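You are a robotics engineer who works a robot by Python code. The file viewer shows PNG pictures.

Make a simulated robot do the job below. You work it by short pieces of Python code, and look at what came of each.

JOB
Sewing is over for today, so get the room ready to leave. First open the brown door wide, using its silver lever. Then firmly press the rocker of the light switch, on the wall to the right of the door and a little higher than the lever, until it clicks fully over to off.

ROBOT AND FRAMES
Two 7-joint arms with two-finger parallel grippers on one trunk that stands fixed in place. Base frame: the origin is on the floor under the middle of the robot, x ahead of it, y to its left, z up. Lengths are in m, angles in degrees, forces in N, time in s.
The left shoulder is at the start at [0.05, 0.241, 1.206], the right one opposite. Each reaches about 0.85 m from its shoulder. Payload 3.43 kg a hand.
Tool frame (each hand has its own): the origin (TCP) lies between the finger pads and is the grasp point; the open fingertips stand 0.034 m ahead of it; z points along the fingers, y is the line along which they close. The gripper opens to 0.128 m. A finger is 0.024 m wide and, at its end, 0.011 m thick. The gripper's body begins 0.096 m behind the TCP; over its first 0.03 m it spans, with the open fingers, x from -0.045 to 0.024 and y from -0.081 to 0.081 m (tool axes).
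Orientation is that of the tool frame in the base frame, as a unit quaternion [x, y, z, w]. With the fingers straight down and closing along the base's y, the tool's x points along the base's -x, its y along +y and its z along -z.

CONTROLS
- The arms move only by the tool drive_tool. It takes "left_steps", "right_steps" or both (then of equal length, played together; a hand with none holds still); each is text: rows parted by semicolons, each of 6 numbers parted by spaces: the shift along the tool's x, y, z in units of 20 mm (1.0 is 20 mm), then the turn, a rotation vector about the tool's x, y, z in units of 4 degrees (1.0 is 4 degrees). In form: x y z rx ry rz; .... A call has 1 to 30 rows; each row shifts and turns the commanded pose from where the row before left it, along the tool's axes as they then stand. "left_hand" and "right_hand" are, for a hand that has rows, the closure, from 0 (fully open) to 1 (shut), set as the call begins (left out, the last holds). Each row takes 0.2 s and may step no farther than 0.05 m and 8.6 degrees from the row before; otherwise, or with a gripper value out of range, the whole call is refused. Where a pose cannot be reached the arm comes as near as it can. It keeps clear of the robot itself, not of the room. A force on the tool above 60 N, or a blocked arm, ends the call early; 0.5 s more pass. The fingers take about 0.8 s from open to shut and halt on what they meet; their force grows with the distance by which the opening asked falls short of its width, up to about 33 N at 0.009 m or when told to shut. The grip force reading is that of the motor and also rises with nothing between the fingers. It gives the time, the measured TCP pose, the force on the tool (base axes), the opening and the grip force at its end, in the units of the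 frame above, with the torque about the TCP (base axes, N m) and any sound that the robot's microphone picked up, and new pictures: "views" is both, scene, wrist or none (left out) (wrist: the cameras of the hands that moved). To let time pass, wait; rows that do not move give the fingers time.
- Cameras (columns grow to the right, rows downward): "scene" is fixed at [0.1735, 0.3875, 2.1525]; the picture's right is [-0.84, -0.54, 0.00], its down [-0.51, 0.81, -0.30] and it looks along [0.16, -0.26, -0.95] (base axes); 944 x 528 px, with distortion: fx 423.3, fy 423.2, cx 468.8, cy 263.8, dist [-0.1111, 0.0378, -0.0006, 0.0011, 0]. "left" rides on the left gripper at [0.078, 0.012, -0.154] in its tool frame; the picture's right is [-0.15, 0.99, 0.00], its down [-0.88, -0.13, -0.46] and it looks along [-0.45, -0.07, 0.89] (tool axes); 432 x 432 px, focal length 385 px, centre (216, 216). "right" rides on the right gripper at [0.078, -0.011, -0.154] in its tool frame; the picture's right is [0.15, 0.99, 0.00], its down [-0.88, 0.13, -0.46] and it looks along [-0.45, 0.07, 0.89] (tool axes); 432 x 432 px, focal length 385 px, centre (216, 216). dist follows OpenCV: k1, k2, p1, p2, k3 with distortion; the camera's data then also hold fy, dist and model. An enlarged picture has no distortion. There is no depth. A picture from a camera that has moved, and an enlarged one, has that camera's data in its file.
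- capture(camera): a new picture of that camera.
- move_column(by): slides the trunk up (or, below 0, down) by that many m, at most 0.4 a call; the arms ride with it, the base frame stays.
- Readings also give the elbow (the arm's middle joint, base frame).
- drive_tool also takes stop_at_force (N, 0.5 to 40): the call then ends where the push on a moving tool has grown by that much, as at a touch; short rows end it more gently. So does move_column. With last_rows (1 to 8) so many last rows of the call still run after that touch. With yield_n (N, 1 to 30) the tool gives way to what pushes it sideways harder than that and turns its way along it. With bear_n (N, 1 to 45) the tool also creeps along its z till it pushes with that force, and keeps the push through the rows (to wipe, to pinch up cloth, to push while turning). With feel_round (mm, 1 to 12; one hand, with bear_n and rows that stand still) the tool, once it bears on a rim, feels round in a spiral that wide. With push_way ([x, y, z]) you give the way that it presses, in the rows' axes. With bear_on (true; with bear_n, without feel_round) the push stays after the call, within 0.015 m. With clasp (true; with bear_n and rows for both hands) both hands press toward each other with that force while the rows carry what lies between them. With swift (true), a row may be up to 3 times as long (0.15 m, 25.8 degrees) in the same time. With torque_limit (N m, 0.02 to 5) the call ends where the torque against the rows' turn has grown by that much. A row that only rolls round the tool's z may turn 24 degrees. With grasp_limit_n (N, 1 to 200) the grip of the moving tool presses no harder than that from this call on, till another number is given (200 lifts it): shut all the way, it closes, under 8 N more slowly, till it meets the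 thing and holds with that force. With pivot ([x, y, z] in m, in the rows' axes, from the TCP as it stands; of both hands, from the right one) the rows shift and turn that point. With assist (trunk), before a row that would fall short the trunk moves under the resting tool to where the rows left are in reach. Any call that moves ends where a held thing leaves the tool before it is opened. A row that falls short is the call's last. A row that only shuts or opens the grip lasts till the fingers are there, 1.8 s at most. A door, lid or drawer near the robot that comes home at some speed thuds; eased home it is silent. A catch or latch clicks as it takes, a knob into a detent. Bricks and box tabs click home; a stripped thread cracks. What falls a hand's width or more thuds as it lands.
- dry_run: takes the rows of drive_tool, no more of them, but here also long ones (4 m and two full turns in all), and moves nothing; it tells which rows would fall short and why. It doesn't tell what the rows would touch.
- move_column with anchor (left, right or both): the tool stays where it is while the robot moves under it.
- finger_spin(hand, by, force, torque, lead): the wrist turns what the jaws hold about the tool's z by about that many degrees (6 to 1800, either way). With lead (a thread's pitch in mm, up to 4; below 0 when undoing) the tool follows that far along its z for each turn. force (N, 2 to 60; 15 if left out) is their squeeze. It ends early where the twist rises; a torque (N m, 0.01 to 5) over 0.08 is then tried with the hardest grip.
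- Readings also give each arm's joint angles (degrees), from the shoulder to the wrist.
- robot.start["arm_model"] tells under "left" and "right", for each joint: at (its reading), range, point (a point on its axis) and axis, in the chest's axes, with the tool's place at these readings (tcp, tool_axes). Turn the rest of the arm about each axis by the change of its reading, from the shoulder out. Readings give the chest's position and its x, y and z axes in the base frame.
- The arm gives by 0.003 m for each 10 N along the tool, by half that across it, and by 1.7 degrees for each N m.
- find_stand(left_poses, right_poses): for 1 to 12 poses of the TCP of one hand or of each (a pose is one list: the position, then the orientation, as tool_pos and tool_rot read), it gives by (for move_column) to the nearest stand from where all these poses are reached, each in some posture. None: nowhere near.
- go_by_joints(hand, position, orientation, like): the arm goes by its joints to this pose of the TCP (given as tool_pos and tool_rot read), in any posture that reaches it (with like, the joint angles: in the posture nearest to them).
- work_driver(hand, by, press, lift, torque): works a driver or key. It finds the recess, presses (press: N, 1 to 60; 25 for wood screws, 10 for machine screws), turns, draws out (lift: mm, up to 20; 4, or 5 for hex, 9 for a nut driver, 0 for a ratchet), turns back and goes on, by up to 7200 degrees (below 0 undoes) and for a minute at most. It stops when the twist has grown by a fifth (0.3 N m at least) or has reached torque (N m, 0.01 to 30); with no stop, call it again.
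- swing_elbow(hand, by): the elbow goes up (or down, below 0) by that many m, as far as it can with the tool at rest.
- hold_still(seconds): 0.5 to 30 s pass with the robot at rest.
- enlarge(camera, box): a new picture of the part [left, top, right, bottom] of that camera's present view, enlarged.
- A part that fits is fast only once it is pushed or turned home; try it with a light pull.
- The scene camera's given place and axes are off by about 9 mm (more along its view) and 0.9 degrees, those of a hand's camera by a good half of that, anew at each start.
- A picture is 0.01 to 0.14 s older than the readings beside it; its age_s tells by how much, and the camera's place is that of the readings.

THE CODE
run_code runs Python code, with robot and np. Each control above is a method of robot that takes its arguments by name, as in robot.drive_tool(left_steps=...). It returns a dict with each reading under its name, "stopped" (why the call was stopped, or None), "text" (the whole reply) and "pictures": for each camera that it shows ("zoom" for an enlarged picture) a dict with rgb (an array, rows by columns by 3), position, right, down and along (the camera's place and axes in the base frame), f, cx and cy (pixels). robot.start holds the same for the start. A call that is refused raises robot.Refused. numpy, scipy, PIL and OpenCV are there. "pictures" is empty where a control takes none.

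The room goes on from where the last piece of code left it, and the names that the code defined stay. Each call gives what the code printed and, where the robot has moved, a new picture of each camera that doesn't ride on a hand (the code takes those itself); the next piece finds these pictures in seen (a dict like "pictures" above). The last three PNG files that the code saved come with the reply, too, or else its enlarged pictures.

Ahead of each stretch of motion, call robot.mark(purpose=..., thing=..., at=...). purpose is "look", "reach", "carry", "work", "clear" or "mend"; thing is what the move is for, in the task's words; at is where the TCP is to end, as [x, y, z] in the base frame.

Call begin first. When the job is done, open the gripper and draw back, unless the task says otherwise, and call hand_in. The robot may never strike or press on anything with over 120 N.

Request:
begin()

```text
The code runs in /workdir/runs/start0.
t: 0.0
left_tool_pos: [0.299, 0.0582, 1.3546]
left_tool_rot: [0.0, 1.0, 0.0, 0.0]
left_force: [-0.2, 0.5, -0.4]
left_wrist_torque: [0.0, 0.0, 0.0]
left_gripper_width: 0.1282
left_gripper_force: 0.0
left_joint angles: [143.0, 17.5, -84.1, 80.2, -39.4, 115.2, -102.4]
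left_elbow: [0.2289, 0.3169, 1.4511]
right_tool_pos: [0.3837, -0.218, 1.3362]
right_tool_rot: [0.0, 1.0, 0.001, 0.0]
right_force: [-0.2, -0.2, 0.3]
right_wrist_torque: [0.02, 0.03, -0.01]
right_gripper_width: 0.128
right_gripper_force: 0.1
right_joint angles: [149.5, 34.7, -109.0, 79.3, -44.9, 115.2, -133.3]
right_elbow: [0.1897, -0.4006, 1.4339]
trunk travel left (down, up): [-0.378, 0.023]
chest position: [0.0007, 0.0, 1.2059]
chest axes: [[1.0, 0.0, 0.0], [0.0, 1.0, 0.0], [0.0, 0.0, 1.0]]
at 0 s; pictures: scene
```

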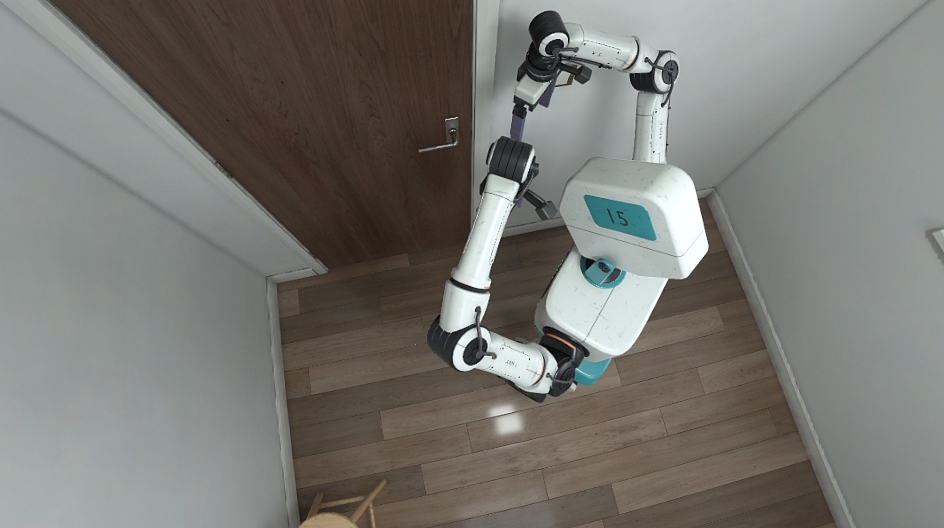

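```python
import json
from PIL import Image
print({k:v for k,v in robot.start.items() if k not in('pictures','text')})
p=robot.start['pictures']['scene']
print({k:v for k,v in p.items() if k!='rgb'})
P0=p
l=robot.capture(camera='left'); r=robot.capture(camera='right')
L0=l['pictures']['left'];R0=r['pictures']['right']
Image.fromarray(np.hstack([L0['rgb'],R0['rgb']])).save('h.png')
z=robot.enlarge(camera='scene',box=[400,40,620,190])
Z0=z['pictures']['zoom']
print({k:v for k,v in Z0.items() if k!='rgb'},Z0['rgb'].shape)
Image.fromarray(Z0['rgb']).save('z.png')
Image.fromarray(p['rgb']).resize((1888,1056),Image.LANCZOS).save('s.png')
```

```text
{'stopped': None, 't': 0.0, 'left_tool_pos': [0.299, 0.0582, 1.3546], 'left_tool_rot': [0.0, 1.0, 0.0, 0.0], 'left_force': [-0.2, 0.5, -0.4], 'left_wrist_torque': [0.0, 0.0, 0.0], 'left_gripper_width': 0.1282, 'left_gripper_force': 0.0, 'left_joint angles': [143.0, 17.5, -84.1, 80.2, -39.4, 115.2, -102.4], 'left_elbow': [0.2289, 0.3169, 1.4511], 'right_tool_pos': [0.3837, -0.218, 1.3362], 'right_tool_rot': [0.0, 1.0, 0.001, 0.0], 'right_force': [-0.2, -0.2, 0.3], 'right_wrist_torque': [0.02, 0.03, -0.01], 'right_gripper_width': 0.128, 'right_gripper_force': 0.1, 'right_joint angles': [149.5, 34.7, -109.0, 79.3, -44.9, 115.2, -133.3], 'right_elbow': [0.1897, -0.4006, 1.4339], 'trunk travel left (down, up)': [-0.378, 0.023], 'chest position': [0.0007, 0.0, 1.2059], 'chest axes': [[1.0, 0.0, 0.0], [0.0, 1.0, 0.0], [0.0, 0.0, 1.0]], 'arm_model': {'left': {'at': [142.99, 17.54, -84.1, 80.24, -39.38, 115.16, -102.37], 'range': [[-66.0, 170.0], [-23.0, 147.0], [-147.0, 147.0], [2.0, 144.0], [-164.0, 164.0], [-115.0, 115.0], [-172.0, 172.0]], 'point': [[0.05, 0.1768, 0.0], [0.05, 0.2412, 0.0], [0.1034, 0.2692, 0.0708], [0.2299, 0.3156, 0.2421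], [0.2595, 0.2399, 0.2969], [0.2992, 0.0597, 0.3838], [0.2992, 0.0596, 0.3288]], 'axis': [[0.0, -1.0, 0.0], [-0.7986, 0.0, 0.6019], [-0.5739, -0.3014, -0.7614], [0.813, -0.0979, -0.574], [-0.1943, 0.8836, -0.426], [0.9767, 0.2147, 0.0], [-0.0001, 0.0009, 1.0]], 'slides': [False, False, False, False, False, False, False], 'tcp': [0.2992, 0.0595, 0.1478], 'tool_axes': [[-1.0, -0.0005, -0.0001], [-0.0005, 1.0, -0.0009], [0.0001, -0.0009, -1.0]]}, 'right': {'at': [149.55, 34.66, -108.95, 79.31, -44.89, 115.16, -133.26], 'range': [[-66.0, 170.0], [-23.0, 147.0], [-147.0, 147.0], [2.0, 144.0], [-164.0, 164.0], [-115.0, 115.0], [-172.0, 172.0]], 'point': [[0.05, -0.1767, 0.0], [0.05, -0.2411, 0.0], [0.0888, -0.294, 0.0659], [0.1903, -0.4019, 0.2258], [0.256, -0.3527, 0.2795], [0.3825, -0.2183, 0.3662], [0.3825, -0.2183, 0.3112]], 'axis': [[0.0, -1.0, 0.0], [0.8621, 0.0, -0.5068], [0.4169, -0.5687, 0.7091], [-0.7217, 0.2672, 0.6386], [0.6203, 0.659, 0.4254], [-0.7281, 0.6855, -0.0001], [0.0003, 0.0001, -1.0]], 'slides': [False, False, False, False, False, False, False], 'tcp': [0.3826, -0.2183, 0.1302], 'tool_axes': [[-1.0, 0.0002, -0.0003], [0.0002, 1.0, 0.0001], [0.0003, 0.0001, -1.0]]}}}
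{'position': array([0.1735, 0.3875, 2.1525]), 'right': array([-0.8447, -0.5353,  0.    ]), 'down': array([-0.5102,  0.8051, -0.3025]), 'along': array([ 0.1619, -0.2555, -0.9532]), 'f': 423.3, 'cx': 468.8, 'cy': 263.8, 'fy': 423.2, 'dist': array([-0.1111,  0.0378, -0.0006,  0.0011,  0.    ]), 'model': 'radial', 'age_s': 0.039}
{'position': array([0.1735, 0.3875, 2.1525]), 'right': array([-0.8447, -0.5353,  0.    ]), 'down': array([-0.5102,  0.8051, -0.3025]), 'along': array([ 0.1619, -0.2555, -0.9532]), 'f': 1392.2, 'cx': 330.4, 'cy': 766.7, 'age_s': 0.039} (523, 944, 3)
at 0 s; pictures: h.png, z.png, s.png
```

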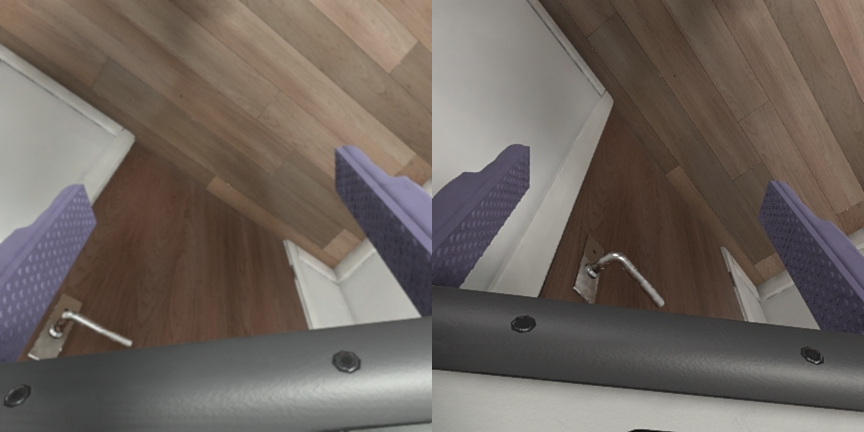

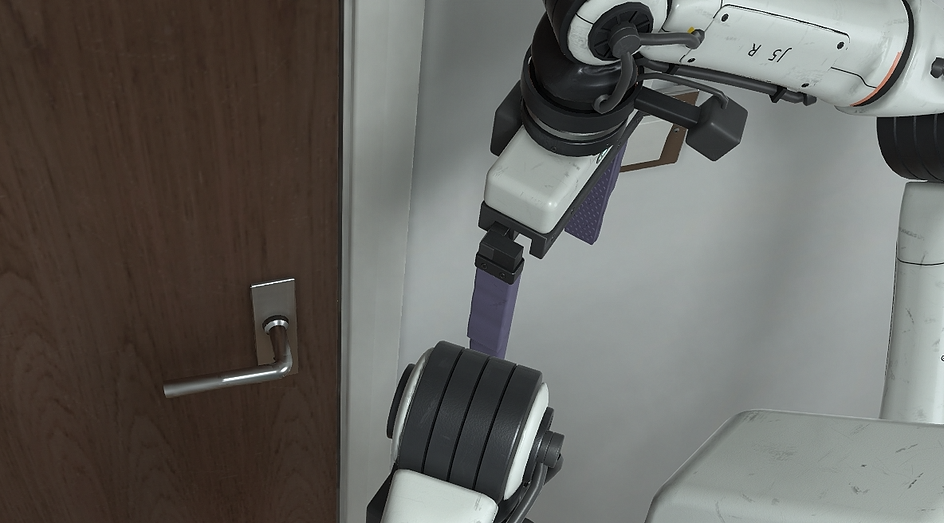

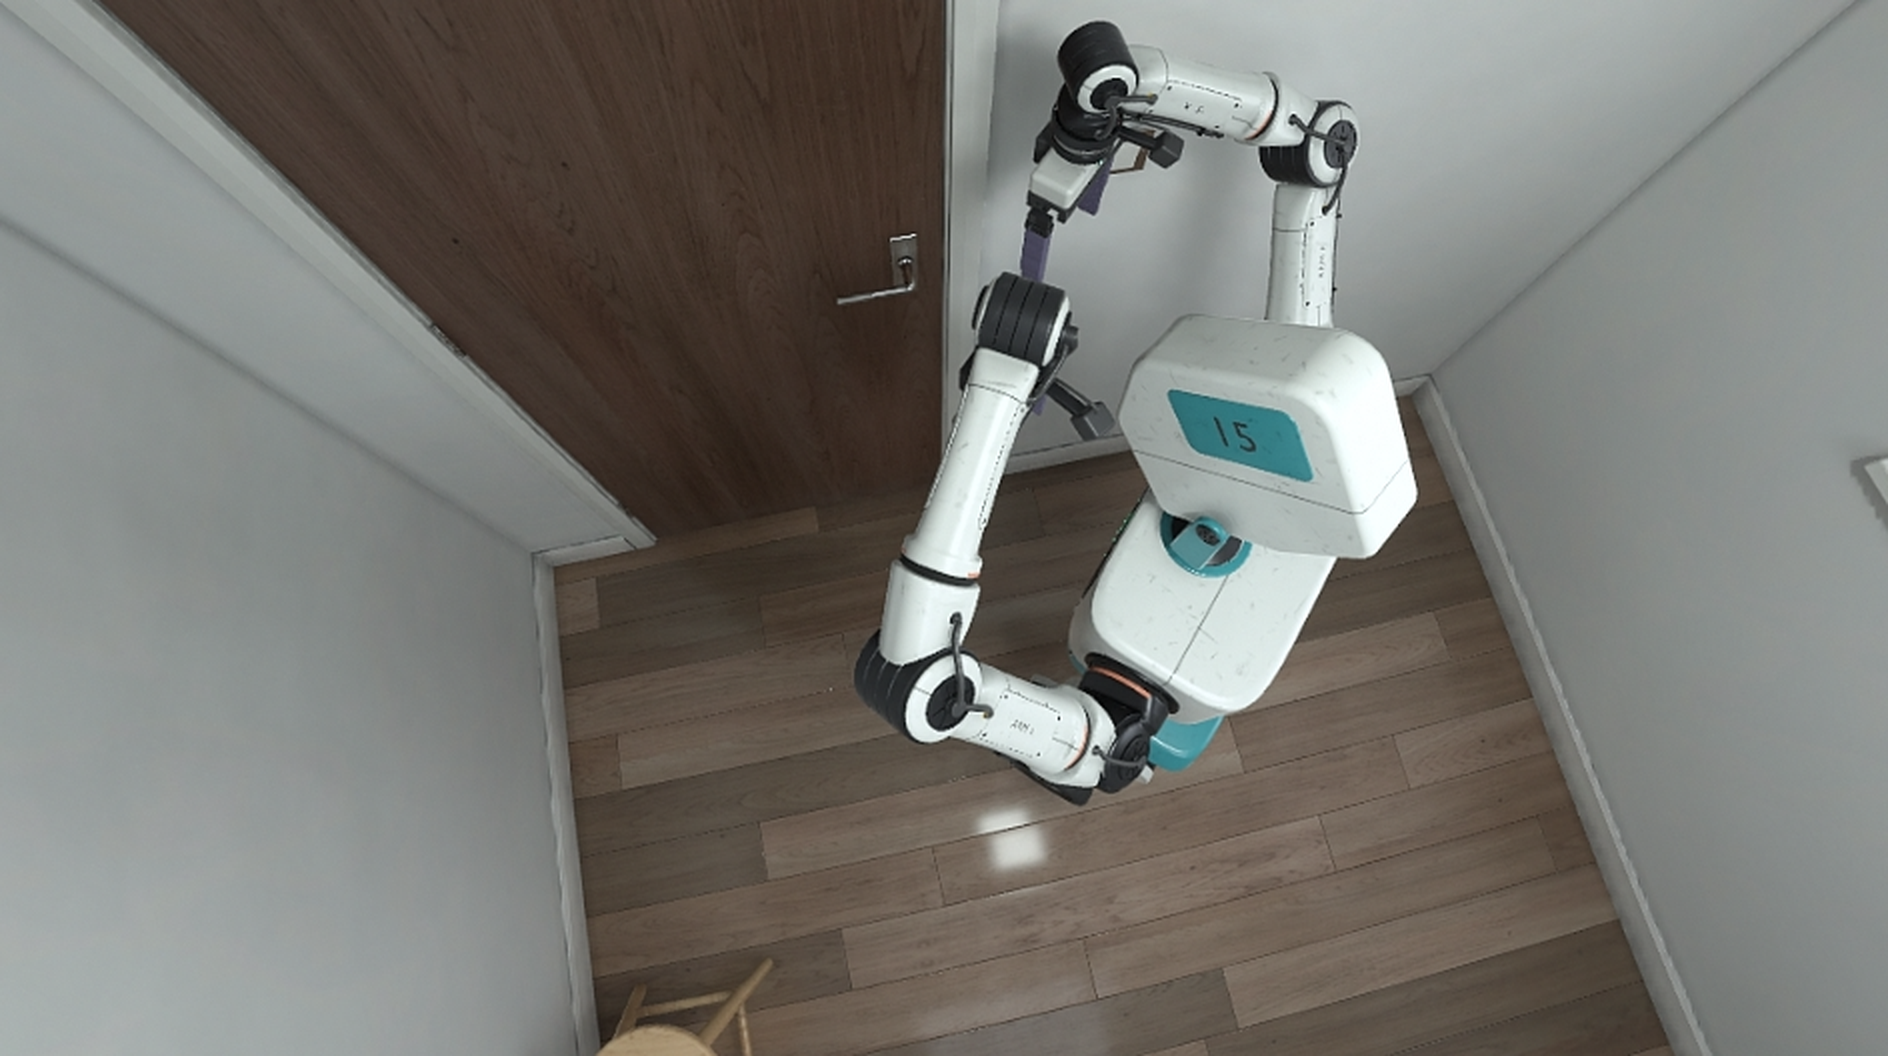

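```python
import cv2
from scipy.spatial.transform import Rotation as Rot
def ray(p,u,v):
    f=p['f'];fy=p.get('fy',f)
    if 'dist' in p and p['dist'] is not None:
        K=np.array([[f,0,p['cx']],[0,fy,p['cy']],[0,0,1]])
        x,y=cv2.undistortPointsIter(np.array([[[u,v]]],float),K,np.array(p['dist']),None,None,(3,100,1e-9))[0,0]
    else: x,y=(u-p['cx'])/f,(v-p['cy'])/fy
    d=np.array(p['along'])+x*np.array(p['right'])+y*np.array(p['down'])
    return np.array(p['position']),d/np.linalg.norm(d)
def onz(p,u,v,z=0):
    o,d=ray(p,u,v);return o+d*(z-o[2])/d[2]
def onplane(p,u,v,q,n):
    o,d=ray(p,u,v);return o+d*np.dot(q-o,n)/np.dot(d,n)
def tri(*obs):
    A=np.zeros((3,3));b=np.zeros(3);rs=[]
    for p,u,v in obs:
        o,d=ray(p,u,v);M=np.eye(3)-np.outer(d,d);A+=M;b+=M@o;rs.append((o,M))
    x=np.linalg.solve(A,b)
    return x,[round(float(np.linalg.norm(M@(x-o))),4) for o,M in rs]
def proj(p,X):
    d=np.array(X)-p['position'];z=d@p['along'];x=d@p['right']/z;y=d@p['down']/z
    if 'dist' in p:
        k1,k2,p1,p2,k3=p['dist'];r2=x*x+y*y;s=1+k1*r2+k2*r2*r2
        x,y=x*s+2*p1*x*y+p2*(r2+2*x*x),y*s+p1*(r2+2*y*y)+2*p2*x*y
    return np.array([p['cx']+p['f']*x,p['cy']+p.get('fy',p['f'])*y])
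np.set_printoptions(precision=4,suppress=True)
for n,(u,v) in dict(door_bl=(329,271),door_bm=(409,253),cornerL=(278,284),cornerR=(707,198),baseb=(505,237),baseb2=(565,226),lw=(299,527),rw=(837,527),stool=(384,481),stool2=(321,493)).items():
    print(n,onz(P0,u,v))
def zoom(cam,box,name=None):
    z=robot.enlarge(camera=cam,box=box)['pictures']['zoom']
    if name: Image.fromarray(z['rgb']).save(name)
    return z
ZS=zoom('scene',[400,105,490,165],'a.png')
ZL=zoom('left',[15,260,145,390],'b.png')
ZR=zoom('right',[125,210,245,330],'c.png')
print(ZL['rgb'].shape)
```

```text
door_bl [1.1521 0.2473 0.    ]
door_bm [ 0.8442 -0.0684  0.    ]
cornerL [1.3452 0.4567 0.    ]
cornerR [-0.4162 -1.2699  0.    ]
baseb [ 0.4545 -0.4245  0.    ]
baseb2 [ 0.2076 -0.6589  0.    ]
lw [0.5192 1.3267 0.    ]
rw [-1.6492 -0.0136  0.    ]
stool [0.3016 0.9347 0.    ]
stool2 [0.5212 1.1469 0.    ]
(432, 432, 3)
at 0 s; pictures: a.png, b.png, c.png
```

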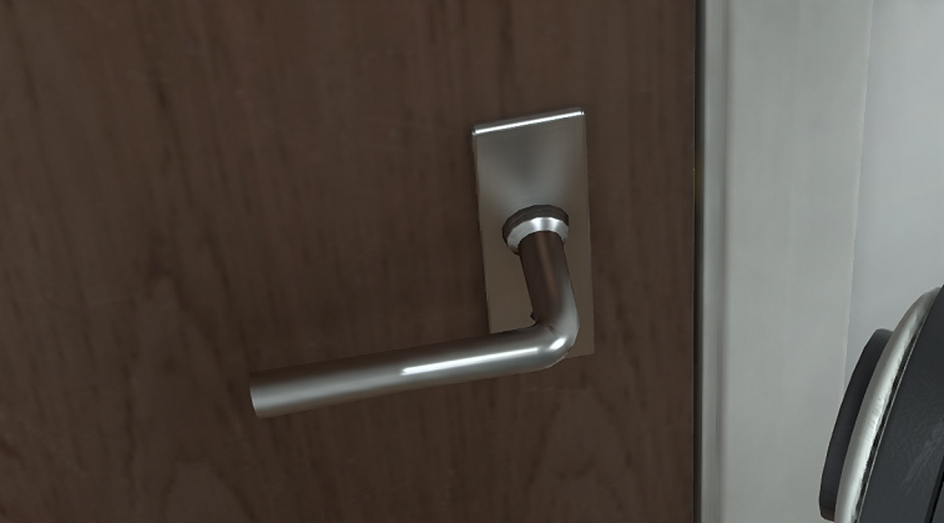

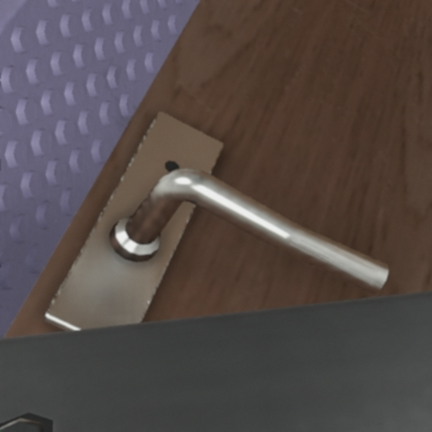

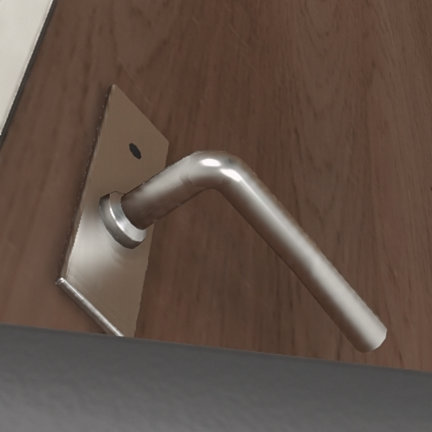

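```python
pts=dict(tip=((255,395),(384,277),(376,342)),
 bend=((560,342),(180,180),(214,163)),
 root=((540,238),(139,234),(127,215)),
 plTR=((583,112),(46,317),(59,282)),
 plBR=((593,353),(160,112),(114,84)),
 plBL=((494,368),(223,144),(169,143)),
 key=((540,318),(171,166),(135,151)))
for k,(s,l,r) in pts.items():
    print(k,*tri((ZS,*s),(ZL,*l),(ZR,*r)),'LR',*tri((ZL,*l),(ZR,*r)))
H1=zoom('scene',[190,135,270,195],'a.png')
H2=zoom('scene',[255,230,355,300],'b.png')
HL=zoom('left',[260,220,360,320]);HR=zoom('right',[260,230,360,330])
Image.fromarray(np.hstack([HL['rgb'],HR['rgb']])).save('c.png')
```

```text
tip [ 0.6986 -0.1495  1.013 ] [0.0016, 0.0008, 0.0015] LR [ 0.7018 -0.1499  1.0105] [0.0002, 0.0002]
bend [ 0.6152 -0.2296  1.0161] [0.0034, 0.0024, 0.0012] LR [ 0.6152 -0.2307  1.018 ] [0.0008, 0.0008]
root [ 0.6457 -0.2622  1.0166] [0.0029, 0.0022, 0.0015] LR [ 0.6473 -0.2635  1.0164] [0.0011, 0.0011]
plTR [ 0.6361 -0.2804  1.0771] [0.003, 0.0023, 0.0016] LR [ 0.6376 -0.2819  1.0771] [0.0013, 0.0013]
plBR [ 0.6364 -0.2804  0.9272] [0.0036, 0.0024, 0.0016] LR [ 0.6376 -0.2817  0.9278] [0.0009, 0.0009]
plBL [ 0.665  -0.2524  0.9272] [0.0025, 0.0015, 0.0011] LR [ 0.6659 -0.2533  0.9277] [0.0004, 0.0004]
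key [ 0.6497 -0.2653  0.9605] [0.0042, 0.0025, 0.0017] LR [ 0.6499 -0.2666  0.9626] [0.0004, 0.0004]
at 0 s; pictures: a.png, b.png, c.png
```

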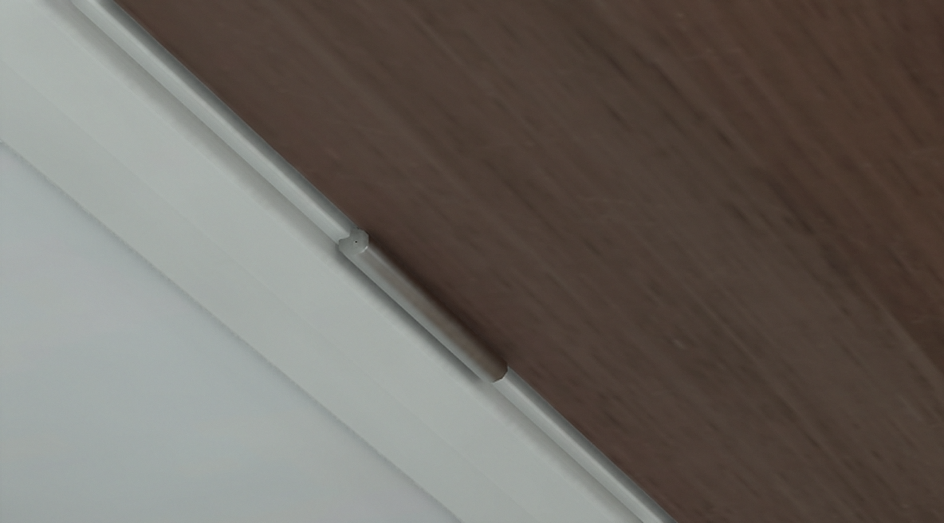

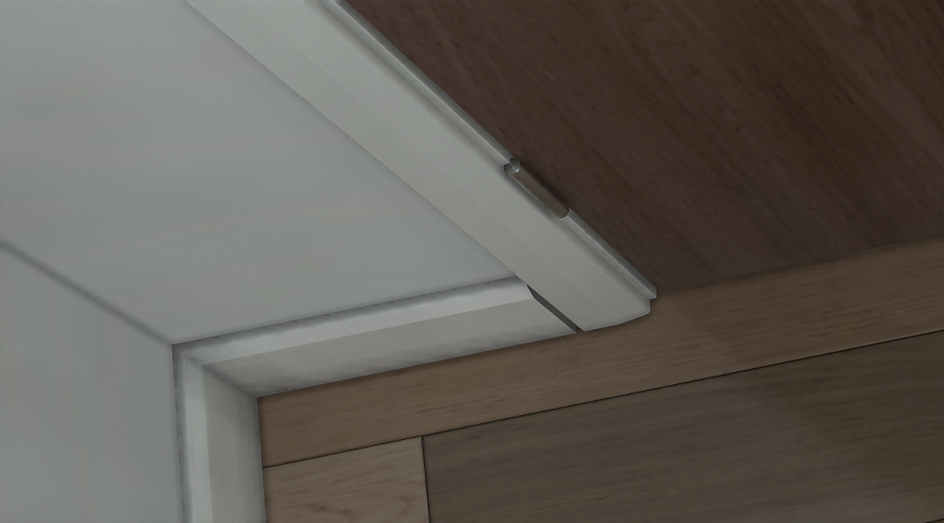

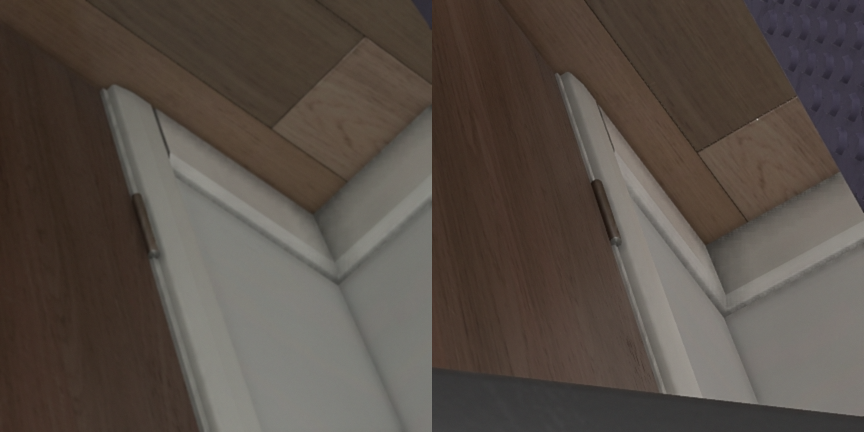

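```python
print('hinge top',tri((H2,513,167),(HL,153,254),(HR,617-432,241)))
print('hinge bot',tri((H2,563,212),(HL,137,196),(HR,597-432,182)))
print('floor corner',tri((H2,656,297),(HL,102,91),(HR,556-432,74)),onz(H2,656,297),onz(HL,102,91),onz(HR,124,74))
print('room corner',tri((H2,259,397),(HL,315,211),(HR,706-432,244)),onz(H2,259,397),onz(HL,315,211),onz(HR,706-432,244))
print('plank',tri((H2,422,436),(HL,272,127),(HR,699-432,150)))
# floor plank directions
for a,b in [((291,460),(751,342)),((300,489),(765,373))]:
    A,B=onz(P0,*a),onz(P0,*b);print(A,B,np.degrees(np.arctan2(*(A-B)[[1,0]])))
A,B=onz(H2,263,467),onz(H2,940,330);print(A,B,np.degrees(np.arctan2(*(A-B)[[1,0]])))
for p,a,b in[(L0,(0,45),(128,131)),(R0,(107,0),(175,92))]:
    A,B=onz(p,*a),onz(p,*b);print(A,B,np.degrees(np.arctan2(*(B-A)[[1,0]])))
```

```text
hinge top (array([1.1678, 0.2437, 0.2776]), [0.0035, 0.0043, 0.0056])
hinge bot (array([1.1682, 0.2442, 0.1853]), [0.0041, 0.0054, 0.0064])
floor corner (array([ 1.1763,  0.2432, -0.025 ]), [0.0059, 0.005, 0.0079]) [1.1584 0.2441 0.    ] [1.1597 0.2451 0.    ] [1.1696 0.2322 0.    ]
room corner (array([ 1.3692,  0.4629, -0.0221]), [0.0046, 0.0108, 0.0091]) [1.3545 0.4581 0.    ] [1.3467 0.4663 0.    ] [1.3621 0.4485 0.    ]
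plank (array([ 1.2506,  0.4207, -0.0245]), [0.0036, 0.0075, 0.0066])
[0.7326 1.1105 0.    ] [-0.9482 -0.619   0.    ] 45.81793152502842
[0.6162 1.1901 0.    ] [-1.0752 -0.5081  0.    ] 45.11578331285067
[1.318  0.4966 0.    ] [0.9676 0.153  0.    ] 44.43746965097782
[ 0.1932 -0.7083  0.    ] [ 0.5634 -0.331   0.    ] 45.54021701619064
[ 0.3018 -0.6013  0.    ] [ 0.5673 -0.3448  0.    ] 44.01447647110009
at 0 s; pictures: none, as the robot has not moved
```

```python
a0=np.radians(44.5)
U=np.array([np.cos(a0),np.sin(a0),0]);N=np.array([-np.sin(a0),np.cos(a0),0]);Zv=np.array([0,0,1.])
plate=np.array([0.651,-0.267,1.015]);face=plate-0.003*N
Hg=np.array([1.165,0.244,0])
e=onplane(ZS,697,230,face,N);print('edge',e,np.linalg.norm((e-Hg)[:2]),'hinge off face',(Hg-face)@N)
for uv in[(676,162),(697,92),(622,170)]: print('switch',onplane(Z0,*uv,face,N))
AM=robot.start['arm_model']
def fk(side,q,chest=(0.0007,0,1.2059)):
    m=AM[side];R=np.eye(3);t=np.zeros(3);P=[];A=[]
    for i in range(7):
        ax=np.array(m['axis'][i]);pt=np.array(m['point'][i])
        P.append(R@pt+t+chest);A.append(R@ax)
        Ri=Rot.from_rotvec(ax/np.linalg.norm(ax)*np.radians(q[i]-m['at'][i])).as_matrix()
        t=t+R@(pt-Ri@pt);R=R@Ri
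    return R@np.array(m['tcp'])+t+chest,R@np.array(m['tool_axes']).T,np.array(P),np.array(A)
from scipy.optimize import least_squares
def ik(side,p,R,q0,chest=(0.0007,0,1.2059),w=2e-4):
    rg=np.array(AM[side]['range'],float);q0=np.clip(np.array(q0,float),rg[:,0]+.1,rg[:,1]-.1)
    def f(q):
        t,Rq,P,A=fk(side,q,chest)
        return np.r_[(t-p)*3,Rot.from_matrix(Rq@R.T).as_rotvec(),w*(q-q0)]
    s=least_squares(f,q0,bounds=(rg[:,0],rg[:,1]))
    r=f(s.x);return s.x,np.linalg.norm(r[:3])/3,np.degrees(np.linalg.norm(r[3:6]))
def rv(ax,deg): return Rot.from_rotvec(np.array(ax,float)*np.radians(deg)).as_matrix()
def pose(r,side): return np.array(r[side+'_tool_pos']),Rot.from_quat(r[side+'_tool_rot']).as_matrix()
def rows(start,poses):
    p,R=start;out=[]
    for p2,R2 in poses:
        d=R.T@(p2-p)/0.02;w=np.degrees(Rot.from_matrix(R.T@R2).as_rotvec())/4
        out.append(' '.join('%.4f'%v for v in np.r_[d,w]));p,R=p2,R2
    return '; '.join(out)
def interp(a,b,n=None,ds=0.04,da=7):
    w=Rot.from_matrix(a[1].T@b[1]).as_rotvec()
    if n is None:n=int(max(1,np.ceil(np.linalg.norm(b[0]-a[0])/ds),np.ceil(np.degrees(np.linalg.norm(w))/da)))
    return [(a[0]+(b[0]-a[0])*s,a[1]@Rot.from_rotvec(w*s).as_matrix()) for s in np.arange(1,n+1)/n]
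bend=np.array([0.6152,-0.2300,1.015])
def grasp(phi,beta,sy,rl=0.075):
    z=-N*np.cos(np.radians(phi))+U*np.sin(np.radians(phi));y=sy*Zv;x=np.cross(y,z)
    return bend+rl*U,rv(U,beta)@np.c_[x,y,z]
def ondoor(g,th,al):
    Ra=rv(N,al);p=bend+Ra@(g[0]-bend);R=Ra@g[1]
    Rd=rv(Zv,-th);return Hg+Rd@(p-Hg),Rd@R
print(grasp(0,20,1)[1][:,2],ondoor(grasp(0,0,1),0,40)[0])
for q in ([0,0,0,0,0,0,0],[0,0,0,90,0,30,0]): print(fk('left',q)[:2])
SL=pose(robot.start,'left');SR=pose(robot.start,'right')
for sy in(1,-1):
    g=grasp(30,20,sy);pre=(g[0]-0.08*g[1][:,2],g[1])
    print(sy,np.degrees(Rot.from_matrix(SL[1].T@g[1]).magnitude()))
    d=robot.dry_run(left_steps=rows(SL,[pre,g,ondoor(g,0,40),ondoor(g,4,40)]+[ondoor(g,t,0) for t in range(8,66,4)]))
    print(d['text'],d.keys())
```

```text
edge [ 0.6082 -0.3133  0.9838] 0.7878311626064047 hinge off face 0.007203617667663367
switch [ 0.3892 -0.5285  1.1326]
switch [ 0.3906 -0.5271  1.2147]
switch [ 0.4251 -0.4932  1.1349]
[ 0.6586 -0.6702 -0.342 ] [ 0.6562 -0.1897  0.9668]
(array([0.0508, 0.2413, 0.3599]), array([[-1.    ,  0.    ,  0.0001],
       [ 0.    ,  1.    ,  0.0003],
       [-0.0001,  0.0003, -1.    ]]))
(array([0.5751, 0.2412, 0.9939]), array([[ 0.5001, -0.0001,  0.866 ],
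       [-0.    ,  1.    ,  0.0001],
       [-0.866 , -0.0001,  0.5001]]))
1 128.1746494708856
left hand would fall short: row 6, 7, 8, 9, 10, 11, 12, 13, 14, 15, 16, 17, 18, 19 (row 6: joint 3, 5 at its end (1 is at the shoulder); short by 0.035 m and 4.0 degrees; no clear posture reaches the last pose from here; with assist the robot looks for a place from which the rows are in reach) dict_keys(['stopped', 'text', 'left hand would fall short', 'pictures'])
-1 94.91865011982047
left hand would fall short: row 6, 7, 8, 9, 10, 11, 12, 13, 14, 15, 16, 17, 18, 19 (row 6: joint 3, 5 at its end (1 is at the shoulder); short by 0.034 m and 4.0 degrees; no clear posture reaches the last pose from here; with assist the robot looks for a place from which the rows are in reach) dict_keys(['stopped', 'text', 'left hand would fall short', 'pictures'])
at 0 s; pictures: scene
```

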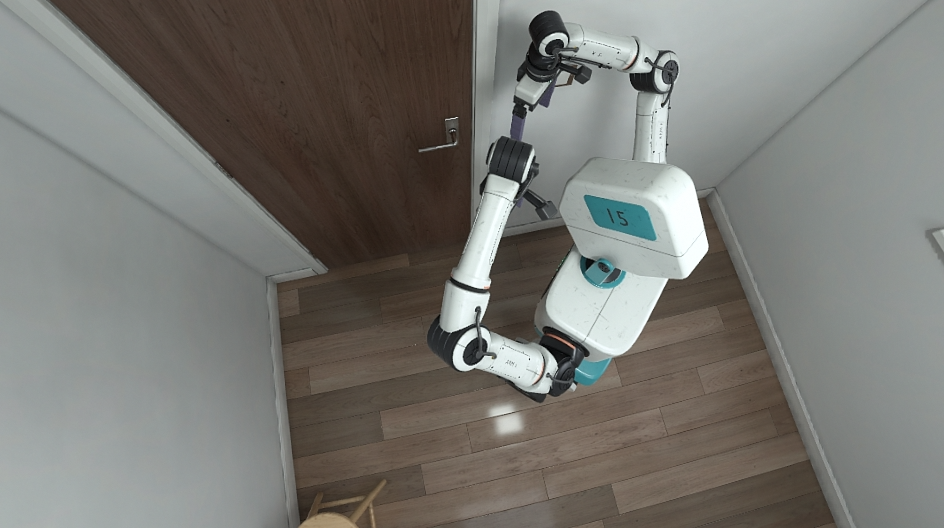

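```python
np.set_printoptions(precision=3,suppress=True,linewidth=160)
def track(side,poses,q0,cz=1.2059,show=True,lab=None):
    q=np.array(q0,float);out=[]
    for i,(p,R) in enumerate(poses):
        q,ep,er=ik(side,p,R,q,(0.0007,0,cz));P=fk(side,q,(0.0007,0,cz))[2]
        if show:print(lab[i] if lab else i,q.round(0),'e %.3f %.1f'%(ep,er),'elb',P[3],'wr',P[5])
        out.append(q)
    return out
for phi,beta,cz in[(35,15,1.2059),(35,15,1.1),(35,0,1.1)]:
    print(phi,beta,cz)
    g=grasp(phi,beta,-1);pre=(g[0]-0.08*g[1][:,2],g[1])
    lab=['pre',(0,0),(0,20),(0,40),(4,40),(6,20)]+[(t,0) for t in range(8,70,6)]
    track('left',[pre]+[ondoor(g,*l) for l in lab[1:]],[40,10,40,70,0,40,0],cz,lab=lab)
```

```text
35 15 1.2059
pre [ 31. -23. -49.  78. 134.  59. -48.] e 0.000 0.0 elb [0.207 0.106 0.974] wr [ 0.364 -0.126  1.082]
(0, 0) [ 49. -23. -53.  53. 141.  52. -32.] e 0.000 0.0 elb [0.269 0.105 1.032] wr [ 0.441 -0.139  1.065]
(0, 20) [ 49. -23. -47.  55. 157.  52. -32.] e 0.000 0.0 elb [0.271 0.107 1.032] wr [ 0.456 -0.125  1.083]
(0, 40) [ 43. -23. -40.  60. 164.  51. -30.] e 0.014 4.0 elb [0.253 0.108 1.011] wr [ 0.454 -0.106  1.074]
(4, 40) [ 32. -23. -33.  75. 164.  56. -45.] e 0.010 4.5 elb [0.215 0.11  0.978] wr [ 0.432 -0.072  1.079]
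(6, 20) [ 33. -15. -39.  82. 163.  55. -54.] e 0.000 0.0 elb [0.224 0.146 0.966] wr [ 0.421 -0.048  1.083]
(8, 0) [ 31.  -9. -45.  89. 152.  51. -58.] e 0.000 0.0 elb [0.218 0.18  0.951] wr [ 0.395 -0.035  1.065]
(14, 0) [ 33.  12. -54. 106. 164.  53. -51.] e 0.003 0.8 elb [0.229 0.29  0.956] wr [0.368 0.044 1.061]
(20, 0) [  80.   37. -107.  117.  164.   52.    3.] e 0.001 0.3 elb [0.304 0.414 1.154] wr [0.354 0.132 1.063]
(26, 0) [  80.   54. -108.  122.  156.   36.    6.] e 0.000 0.0 elb [0.244 0.481 1.166] wr [0.347 0.217 1.065]
(32, 0) [ 71.  69. -98. 121. 140.  14.  16.] e 0.000 0.0 elb [0.171 0.525 1.163] wr [0.348 0.302 1.065]
(38, 0) [ 34.  76. -55. 113. 164. -12. -14.] e 0.000 0.1 elb [0.11  0.539 1.14 ] wr [0.359 0.388 1.065]
(44, 0) [ 24.  78. -40. 100. 164. -35. -15.] e 0.000 0.0 elb [0.096 0.541 1.14 ] wr [0.378 0.471 1.065]
(50, 0) [ 30.  74. -41.  80. 161. -58. -15.] e 0.000 0.0 elb [0.113 0.536 1.129] wr [0.406 0.552 1.065]
(56, 0) [ 46.  63. -45.  50. 152. -84. -15.] e 0.000 0.0 elb [0.17  0.512 1.112] wr [0.443 0.63  1.065]
(62, 0) [  69.   49.  -54.    8.  141. -108.  -26.] e 0.028 3.1 elb [0.257 0.464 1.139] wr [0.457 0.678 1.075]
(68, 0) [  71.   51.  -55.    7.  138. -109.  -27.] e 0.087 9.8 elb [0.252 0.471 1.149] wr [0.447 0.693 1.094]
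35 15 1.1
pre [ 47. -23. -51.  83. 148.  74. -52.] e 0.000 0.0 elb [0.264 0.106 0.919] wr [ 0.364 -0.126  1.082]
(0, 0) [ 59. -23. -51.  61. 154.  62. -42.] e 0.000 0.0 elb [0.297 0.106 0.967] wr [ 0.441 -0.139  1.065]
(0, 20) [ 56. -23. -44.  64. 164.  63. -39.] e 0.008 1.5 elb [0.291 0.107 0.956] wr [ 0.45  -0.119  1.073]
(0, 40) [ 47. -23. -41.  71. 164.  63. -31.] e 0.031 8.5 elb [0.265 0.108 0.919] wr [ 0.436 -0.103  1.048]
(4, 40) [ 39. -23. -36.  83. 164.  68. -42.] e 0.024 8.6 elb [0.241 0.109 0.893] wr [ 0.413 -0.074  1.057]
(6, 20) [ 40. -23. -32.  87. 164.  68. -63.] e 0.002 0.8 elb [0.244 0.11  0.895] wr [ 0.418 -0.051  1.08 ]
(8, 0) [ 39. -15. -40.  95. 160.  63. -70.] e 0.000 0.0 elb [0.248 0.149 0.878] wr [ 0.395 -0.035  1.065]
(14, 0) [ 22. -23. -26. 111. 164.  63. -98.] e 0.008 2.8 elb [0.173 0.112 0.845] wr [0.361 0.03  1.064]
(20, 0) [  15.  -23.  -26.  124.  164.   69. -105.] e 0.034 10.0 elb [0.141 0.112 0.832] wr [0.32  0.065 1.07 ]
(26, 0) [  12.  -23.  -25.  134.  164.   77. -111.] e 0.064 17.3 elb [0.125 0.112 0.827] wr [0.284 0.098 1.082]
(32, 0) [  11.  -23.  -23.  143.  164.   87. -116.] e 0.099 24.8 elb [0.125 0.113 0.827] wr [0.254 0.129 1.098]
(38, 0) [  18.  -23.  -18.  144.  164.   97. -121.] e 0.127 33.8 elb [0.156 0.114 0.837] wr [0.258 0.15  1.117]
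(44, 0) [  86.  -23.   75.   92.  164.  115. -172.] e 0.126 20.8 elb [0.343 0.138 1.084] wr [0.47  0.401 1.153]
(50, 0) [  94.   37.   89.    2.  164.  110. -172.] e 0.112 19.7 elb [0.286 0.443 1.116] wr [0.531 0.616 1.133]
(56, 0) [  94.   41.   91.    2.  164.  114. -172.] e 0.076 18.9 elb [0.269 0.462 1.115] wr [0.5   0.654 1.131]
(62, 0) [  94.   44.   92.    2.  164.  115. -172.] e 0.070 20.1 elb [0.258 0.472 1.113] wr [0.479 0.675 1.128]
(68, 0) [  94.   46.   93.    2.  164.  115. -172.] e 0.103 23.8 elb [0.25  0.479 1.111] wr [0.465 0.689 1.125]
35 0 1.1
pre [ 34. -23. -49.  84. 129.  56. -39.] e 0.000 0.0 elb [0.217 0.106 0.875] wr [ 0.358 -0.12   1.015]
(0, 0) [ 51. -23. -49.  61. 134.  50. -25.] e 0.000 0.0 elb [0.275 0.106 0.934] wr [ 0.437 -0.134  1.015]
(0, 20) [ 53. -23. -48.  62. 150.  56. -19.] e 0.000 0.0 elb [0.281 0.106 0.942] wr [ 0.439 -0.132  1.036]
(0, 40) [ 54. -23. -46.  63. 164.  60. -13.] e 0.001 0.1 elb [0.285 0.107 0.947] wr [ 0.446 -0.124  1.053]
(4, 40) [ 41. -21. -37.  81. 164.  62. -30.] e 0.000 0.0 elb [0.25  0.117 0.897] wr [ 0.423 -0.074  1.054]
(6, 20) [ 40. -13. -44.  89. 158.  58. -37.] e 0.000 0.0 elb [0.255 0.156 0.881] wr [ 0.404 -0.054  1.036]
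(8, 0) [ 40.  -5. -50.  95. 151.  52. -41.] e 0.000 0.0 elb [0.259 0.2   0.873] wr [ 0.391 -0.029  1.015]
(14, 0) [ 37.  10. -49. 111. 164.  51. -45.] e 0.000 0.0 elb [0.247 0.283 0.863] wr [0.367 0.053 1.015]
(20, 0) [ 65.  41. -81. 122. 164.  49.  -5.] e 0.000 0.1 elb [0.277 0.429 1.   ] wr [0.351 0.138 1.014]
(26, 0) [ 63.  58. -78. 127. 162.  31.   0.] e 0.000 0.0 elb [0.214 0.494 1.022] wr [0.344 0.223 1.015]
(32, 0) [ 47.  71. -59. 125. 154.   8.   9.] e 0.000 0.0 elb [0.143 0.529 1.028] wr [0.347 0.309 1.015]
(38, 0) [ 18.  75. -26. 117. 164. -16.  -0.] e 0.000 0.0 elb [0.095 0.538 1.021] wr [0.358 0.394 1.015]
(44, 0) [  9.  75. -13. 103. 164. -39.   1.] e 0.000 0.0 elb [0.084 0.539 1.018] wr [0.378 0.478 1.015]
(50, 0) [ 21.  71. -17.  83. 160. -62.   3.] e 0.000 0.0 elb [0.108 0.532 1.007] wr [0.407 0.559 1.015]
(56, 0) [ 44.  62. -25.  53. 150. -88.   5.] e 0.000 0.0 elb [0.171 0.51  1.001] wr [0.444 0.636 1.015]
(62, 0) [  75.   49.  -38.    8.  136. -114.   -6.] e 0.026 2.8 elb [0.259 0.468 1.059] wr [0.461 0.687 1.02 ]
(68, 0) [  76.   51.  -44.    8.  141. -115.   -5.] e 0.088 9.4 elb [0.252 0.475 1.065] wr [0.448 0.701 1.031]
at 0 s; pictures: none, as the robot has not moved
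```

```python
lab=['pre',(0,0),(0,20),(0,45),(4,45),(6,20)]+[(t,0) for t in range(8,66,4)]
print(list(enumerate(lab,1)))
for dz in(0,0.12):
  for phi in (20,35):
    for beta in(30,40,50):
      for sy in(-1,1):
        g=grasp(phi,beta,sy);pre=(g[0]-0.08*g[1][:,2],g[1])
        ps=[pre]+[ondoor(g,*l) for l in lab[1:]]
        ps=[(p+dz*Zv,R) for p,R in ps]
        d=robot.dry_run(left_steps=rows(SL,ps))
        print(dz,phi,beta,sy,d['text'][:170])
```

```text
[(1, 'pre'), (2, (0, 0)), (3, (0, 20)), (4, (0, 45)), (5, (4, 45)), (6, (6, 20)), (7, (8, 0)), (8, (12, 0)), (9, (16, 0)), (10, (20, 0)), (11, (24, 0)), (12, (28, 0)), (13, (32, 0)), (14, (36, 0)), (15, (40, 0)), (16, (44, 0)), (17, (48, 0)), (18, (52, 0)), (19, (56, 0)), (20, (60, 0)), (21, (64, 0))]
0 20 30 -1 left hand would fall short: row 14, 15, 16, 17, 18, 19, 20, 21 (row 14: joint 3, 5 at its end (1 is at the shoulder); short by 0.022 m and 2.0 degrees; no clear posture r
0 20 30 1 left hand would fall short: row 2, 3, 4, 9, 10, 11, 12, 13, 14, 15, 16, 17, 18, 19, 20, 21 (row 2: the arm would meet the robot's body; short by 0.017 m and 0.0 degrees; 
0 20 40 -1 left hand would fall short: row 18, 19, 20, 21 (row 18: joint 7 at its end (1 is at the shoulder); short by 0.011 m and 1.0 degrees; no clear posture reaches the last pos
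0 20 40 1 left hand would fall short: row 1, 2, 3, 4, 5, 6, 7, 11, 12, 13, 14, 15, 16, 17, 18, 19, 20, 21 (row 1: joint 7 at its end (1 is at the shoulder); short by 0.14 m and 39.
0 20 50 -1 left hand would fall short: row 2, 3, 4, 19, 20, 21 (row 2: the arm would meet the robot's body; short by 0.06 m and 0.0 degrees; no clear posture reaches the last pose f
0 20 50 1 left hand would fall short: row 1, 2, 3, 4, 5, 6, 7, 8, 9, 10, 11, 12, 13, 14, 15, 16, 17, 18, 19, 20, 21 (row 1: joint 7 at its end (1 is at the shoulder); short by 0.19
0 35 30 -1 left hand would fall short: row 1, 2, 3, 10, 11, 12, 13, 14, 15, 16, 17, 18, 19, 20, 21 (row 1: the arm would meet the robot's body; short by 0.019 m and 4.0 degrees; no 
0 35 30 1 left hand would fall short: row 1, 2, 3, 4, 5, 10, 11, 12, 13, 14, 15, 16, 17, 18, 19, 20, 21 (row 1: the arm would meet the other arm; short by 0.221 m and 58.0 degrees;
0 35 40 -1 left hand would fall short: row 1, 2, 3, 4, 17, 19, 20, 21 (row 1: the arm would meet the robot's body; short by 0.061 m and 10.0 degrees; no clear posture reaches the la
0 35 40 1 left hand would fall short: row 1, 2, 3, 4, 5, 6, 7, 11, 12, 13, 14, 15, 16, 17, 18, 19, 20, 21 (row 1: the arm would meet the other arm; short by 0.254 m and 66.0 degree
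0 35 50 -1 left hand would fall short: row 1, 2, 3, 4, 18, 19, 20, 21 (row 1: the arm would meet the other arm; short by 0.123 m and 19.0 degrees; another posture of the arm reaches
0 35 50 1 left hand would fall short: row 1, 2, 3, 4, 5, 6, 7, 8, 9, 10, 11, 12, 13, 14, 15, 16, 17, 18, 19, 20, 21 (row 1: the arm would meet the other arm; short by 0.282 m and 7
0.12 20 30 -1 left hand would fall short: row 19, 20, 21 (row 19: joint 6, 7 at its end (1 is at the shoulder); short by 0.015 m and 1.0 degrees; no clear posture reaches the last pose
0.12 20 30 1 left hand would fall short: row 1, 2, 3, 4, 5, 6, 12, 13, 14, 15, 16, 17, 18, 19, 20, 21 (row 1: joint 7 at its end (1 is at the shoulder); short by 0.106 m and 34.0 degr
0.12 20 40 -1 left hand would fall short: row 2, 19, 20, 21 (row 2: the arm would meet the robot's body; short by 0.006 m and 0.0 degrees; no clear posture reaches the last pose from h
0.12 20 40 1 left hand would fall short: row 1, 2, 3, 4, 5, 6, 7, 8, 9, 10, 11, 12, 13, 14, 15, 16, 17, 18, 19, 20, 21 (row 1: joint 7 at its end (1 is at the shoulder); short by 0.16
0.12 20 50 -1 left hand would fall short: row 1, 2, 3, 4, 19, 20, 21 (row 1: the arm would meet the robot's body; short by 0.012 m and 2.0 degrees; no clear posture reaches the last po
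0.12 20 50 1 left hand would fall short: row 1, 2, 3, 4, 5, 6, 7, 8, 9, 10, 11, 12, 13, 14, 15, 16, 17, 18, 19, 20, 21 (row 1: joint 7 at its end (1 is at the shoulder); short by 0.19
0.12 35 30 -1 left hand would fall short: row 1, 2, 3, 4, 20, 21 (row 1: the arm would meet the other arm; short by 0.052 m and 11.0 degrees; no clear posture reaches the last pose fro
0.12 35 30 1 left hand would fall short: row 1, 2, 3, 4, 5, 6, 7, 12, 13, 14, 15, 16, 17, 18, 19, 20, 21 (row 1: the arm would meet the other arm; short by 0.191 m and 58.0 degrees; n
0.12 35 40 -1 left hand would fall short: row 1, 2, 3, 4, 20, 21 (row 1: the arm would meet the other arm; short by 0.086 m and 17.0 degrees; no clear posture reaches the last pose fro
0.12 35 40 1 left hand would fall short: row 1, 2, 3, 4, 5, 6, 7, 8, 9, 10, 11, 12, 13, 14, 15, 16, 17, 18, 19, 20, 21 (row 1: the arm would meet the other arm; short by 0.221 m and 6
0.12 35 50 -1 left hand would fall short: row 1, 2, 3, 4, 20, 21 (row 1: the arm would meet the other arm; short by 0.119 m and 21.0 degrees; no clear posture reaches the last pose fro
0.12 35 50 1 left hand would fall short: row 1, 2, 3, 4, 5, 6, 7, 8, 9, 10, 11, 12, 13, 14, 15, 16, 17, 18, 19, 20, 21 (row 1: the arm would meet the other arm; short by 0.234 m and 7
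at 0 s; pictures: scene
```

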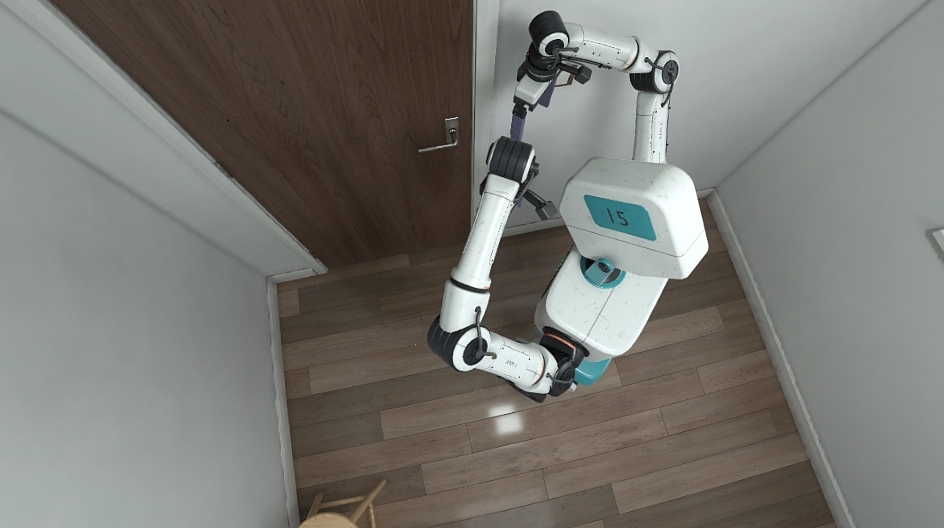

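```python
SW=np.array([0.419,-0.499,1.174])
def ori(head,pitch,roll=0):
    h,p=np.radians(head),np.radians(pitch)
    z=np.array([np.cos(h)*np.cos(p),np.sin(h)*np.cos(p),-np.sin(p)]);y=np.array([-np.sin(h),np.cos(h),0]);x=np.cross(y,z)
    return np.c_[x,y,z]@rv(Zv,roll)
qR0=np.array(AM['right']['at']);qL0=np.array(AM['left']['at'])
for dz in(0.15,0.25):
 for head in(-45,-60,-75):
  for pitch in(-20,0,20,35):
    R=ori(head,pitch);pp=SW+0.008*N-0.034*R[:,2];pw=pp+0.07*N
    st=(SR[0]-dz*Zv,SR[1])
    qs=track('right',interp(st,(pw,R),8)+[(pp,R)],qR0,1.2059-dz,show=False)
    d=robot.dry_run(right_steps=rows(SR,[(pw+dz*Zv,R),(pp+dz*Zv,R)]))
    t,Rq,P,A=fk('right',qs[-2],(0,0,1.2059-dz))
    print(dz,head,pitch,qs[-2].round(0),'%.3f'%np.linalg.norm(t-pw),P[3],P[5],d['text'][:130])
```

```text
0.15 -45 -20 [ 163.   61. -147.  144. -164.  115.  -80.] 0.079 [ 0.114 -0.507  1.204] [ 0.262 -0.254  1.136] right hand would fall short: row 1, 2 (row 1: joint 4, 6 at its end (1 is at the shoulder); short by 0.076 m and 42.0 degrees; the
0.15 -45 0 [ 170.   68. -128.  144. -132.  115.  -92.] 0.041 [ 0.085 -0.522  1.185] [ 0.21  -0.25   1.216] right hand would fall short: row 1, 2 (row 1: joint 1, 4, 6 at its end (1 is at the shoulder); short by 0.041 m and 19.0 degrees; 
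0.15 -45 20 [ 170.   71. -117.  138. -112.  115.  -98.] 0.017 [ 0.079 -0.529  1.17 ] [ 0.197 -0.269  1.265] right hand would fall short: row 1 (row 1: joint 1, 6 at its end (1 is at the shoulder); short by 0.034 m and 13.0 degrees; anothe
0.15 -45 35 [ 170.   67. -116.  124.  -98.  115. -101.] 0.018 [ 0.083 -0.518  1.192] [ 0.222 -0.288  1.325] right hand would fall short: row 1 (row 1: joint 1, 6 at its end (1 is at the shoulder); short by 0.042 m and 14.0 degrees; anothe
0.15 -60 -20 [ 170.   13. -147.  144. -104.  115.  -37.] 0.070 [ 0.119 -0.299  1.353] [ 0.243 -0.146  1.126] right hand would fall short: row 1, 2 (row 1: joint 1, 4, 6 at its end (1 is at the shoulder); short by 0.062 m and 36.0 degrees; 
0.15 -60 0 [ 170.   36. -147.  142. -115.  115.  -54.] 0.032 [ 0.111 -0.413  1.308] [ 0.257 -0.194  1.162] right hand would fall short: row 1, 2 (row 1: joint 1, 6 at its end (1 is at the shoulder); short by 0.055 m and 28.0 degrees; ano
0.15 -60 20 [ 170.   50. -132.  129. -105.  115.  -75.] 0.032 [ 0.1   -0.468  1.262] [ 0.267 -0.218  1.258] right hand would fall short: row 1, 2 (row 1: joint 1, 6 at its end (1 is at the shoulder); short by 0.052 m and 23.0 degrees; ano
0.15 -60 35 [ 170.   52. -127.  117.  -94.  115.  -85.] 0.028 [ 0.097 -0.477  1.252] [ 0.279 -0.248  1.322] right hand would fall short: row 1, 2 (row 1: joint 1, 6 at its end (1 is at the shoulder); short by 0.055 m and 21.0 degrees; ano
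0.15 -75 -20 [ 170.    3. -147.  143.  -89.  115.  -32.] 0.077 [ 0.12  -0.247  1.358] [ 0.243 -0.129  1.111] right hand would fall short: row 1, 2 (row 1: joint 1, 6 at its end (1 is at the shoulder); short by 0.058 m and 37.0 degrees; ano
0.15 -75 0 [ 170.   23. -147.  132.  -98.  115.  -50.] 0.025 [ 0.117 -0.351  1.339] [ 0.292 -0.16   1.185] right hand would fall short: row 1, 2 (row 1: joint 1, 6 at its end (1 is at the shoulder); short by 0.057 m and 32.0 degrees; ano
0.15 -75 20 [ 170.   34. -142.  120.  -94.  115.  -64.] 0.019 [ 0.111 -0.405  1.313] [ 0.318 -0.193  1.258] right hand would fall short: row 1, 2 (row 1: joint 1, 6 at its end (1 is at the shoulder); short by 0.055 m and 28.0 degrees; ano
0.15 -75 35 [ 170.   39. -138.  109.  -87.  115.  -73.] 0.022 [ 0.108 -0.427  1.298] [ 0.329 -0.225  1.321] right hand would fall short: row 1, 2 (row 1: joint 1, 6 at its end (1 is at the shoulder); short by 0.055 m and 24.0 degrees; ano
0.25 -45 -20 [ 161.   72. -119.  144. -160.  112. -106.] 0.033 [ 0.095 -0.531  1.059] [ 0.212 -0.259  1.113] right hand would fall short: row 1, 2 (row 1: joint 4, 6 at its end (1 is at the shoulder); short by 0.043 m and 24.0 degrees; ano
0.25 -45 0 [ 170.   70. -112.  139. -129.  115. -108.] 0.007 [ 0.079 -0.526  1.076] [ 0.176 -0.259  1.174] right hand would fall short: row 1 (row 1: joint 1, 6 at its end (1 is at the shoulder); short by 0.051 m and 22.0 degrees; anothe
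0.25 -45 20 [ 170.   62. -109.  119. -110.  115. -110.] 0.021 [ 0.084 -0.507  1.113] [ 0.199 -0.273  1.263] right hand would fall short: row 1, 2 (row 1: joint 1, 6 at its end (1 is at the shoulder); short by 0.081 m and 29.0 degrees; ano
0.25 -45 35 [ 170.   56. -111.  103.  -98.  115. -114.] 0.031 [ 0.09  -0.487  1.142] [ 0.232 -0.293  1.323] right hand would fall short: row 1, 2 (row 1: joint 1, 6 at its end (1 is at the shoulder); short by 0.097 m and 28.0 degrees; ano
0.25 -60 -20 [ 170.   68. -136.  143. -164.  115. -103.] 0.036 [ 0.086 -0.524  1.078] [ 0.235 -0.264  1.098] right hand would fall short: row 1, 2 (row 1: joint 1, 6 at its end (1 is at the shoulder); short by 0.082 m and 45.0 degrees; ano
0.25 -60 0 [ 170.   52. -129.  127. -130.  115.  -92.] 0.049 [ 0.097 -0.477  1.152] [ 0.264 -0.228  1.18 ] right hand would fall short: row 1, 2 (row 1: joint 1, 6 at its end (1 is at the shoulder); short by 0.088 m and 42.0 degrees; ano
0.25 -60 20 [ 170.   47. -123.  110. -108.  115.  -96.] 0.047 [ 0.1   -0.456  1.174] [ 0.277 -0.231  1.264] right hand would fall short: row 1, 2 (row 1: joint 1, 6 at its end (1 is at the shoulder); short by 0.099 m and 40.0 degrees; ano
0.25 -60 35 [ 170.   43. -123.   95.  -96.  115. -102.] 0.046 [ 0.102 -0.442  1.187] [ 0.295 -0.256  1.324] right hand would fall short: row 1, 2 (row 1: joint 1, 6 at its end (1 is at the shoulder); short by 0.11 m and 38.0 degrees; anot
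0.25 -75 -20 [ 170.   29. -147.  120. -127.  115.  -76.] 0.067 [ 0.115 -0.381  1.226] [ 0.329 -0.188  1.141] right hand would fall short: row 1, 2 (row 1: joint 1, 6 at its end (1 is at the shoulder); short by 0.096 m and 57.0 degrees; ano
0.25 -75 0 [ 170.   24. -147.  114. -108.  115.  -71.] 0.048 [ 0.116 -0.359  1.236] [ 0.344 -0.177  1.165] right hand would fall short: row 1, 2 (row 1: joint 1, 6 at its end (1 is at the shoulder); short by 0.1 m and 52.0 degrees; anoth
0.25 -75 20 [ 170.   29. -139.   98.  -98.  115.  -84.] 0.048 [ 0.113 -0.381  1.226] [ 0.348 -0.197  1.261] right hand would fall short: row 1, 2 (row 1: joint 1, 6 at its end (1 is at the shoulder); short by 0.107 m and 48.0 degrees; ano
0.25 -75 35 [ 170.   29. -138.   84.  -88.  115.  -93.] 0.044 [ 0.113 -0.381  1.226] [ 0.353 -0.231  1.327] right hand would fall short: row 1, 2 (row 1: joint 1, 6 at its end (1 is at the shoulder); short by 0.115 m and 45.0 degrees; ano
at 0 s; pictures: scene
```

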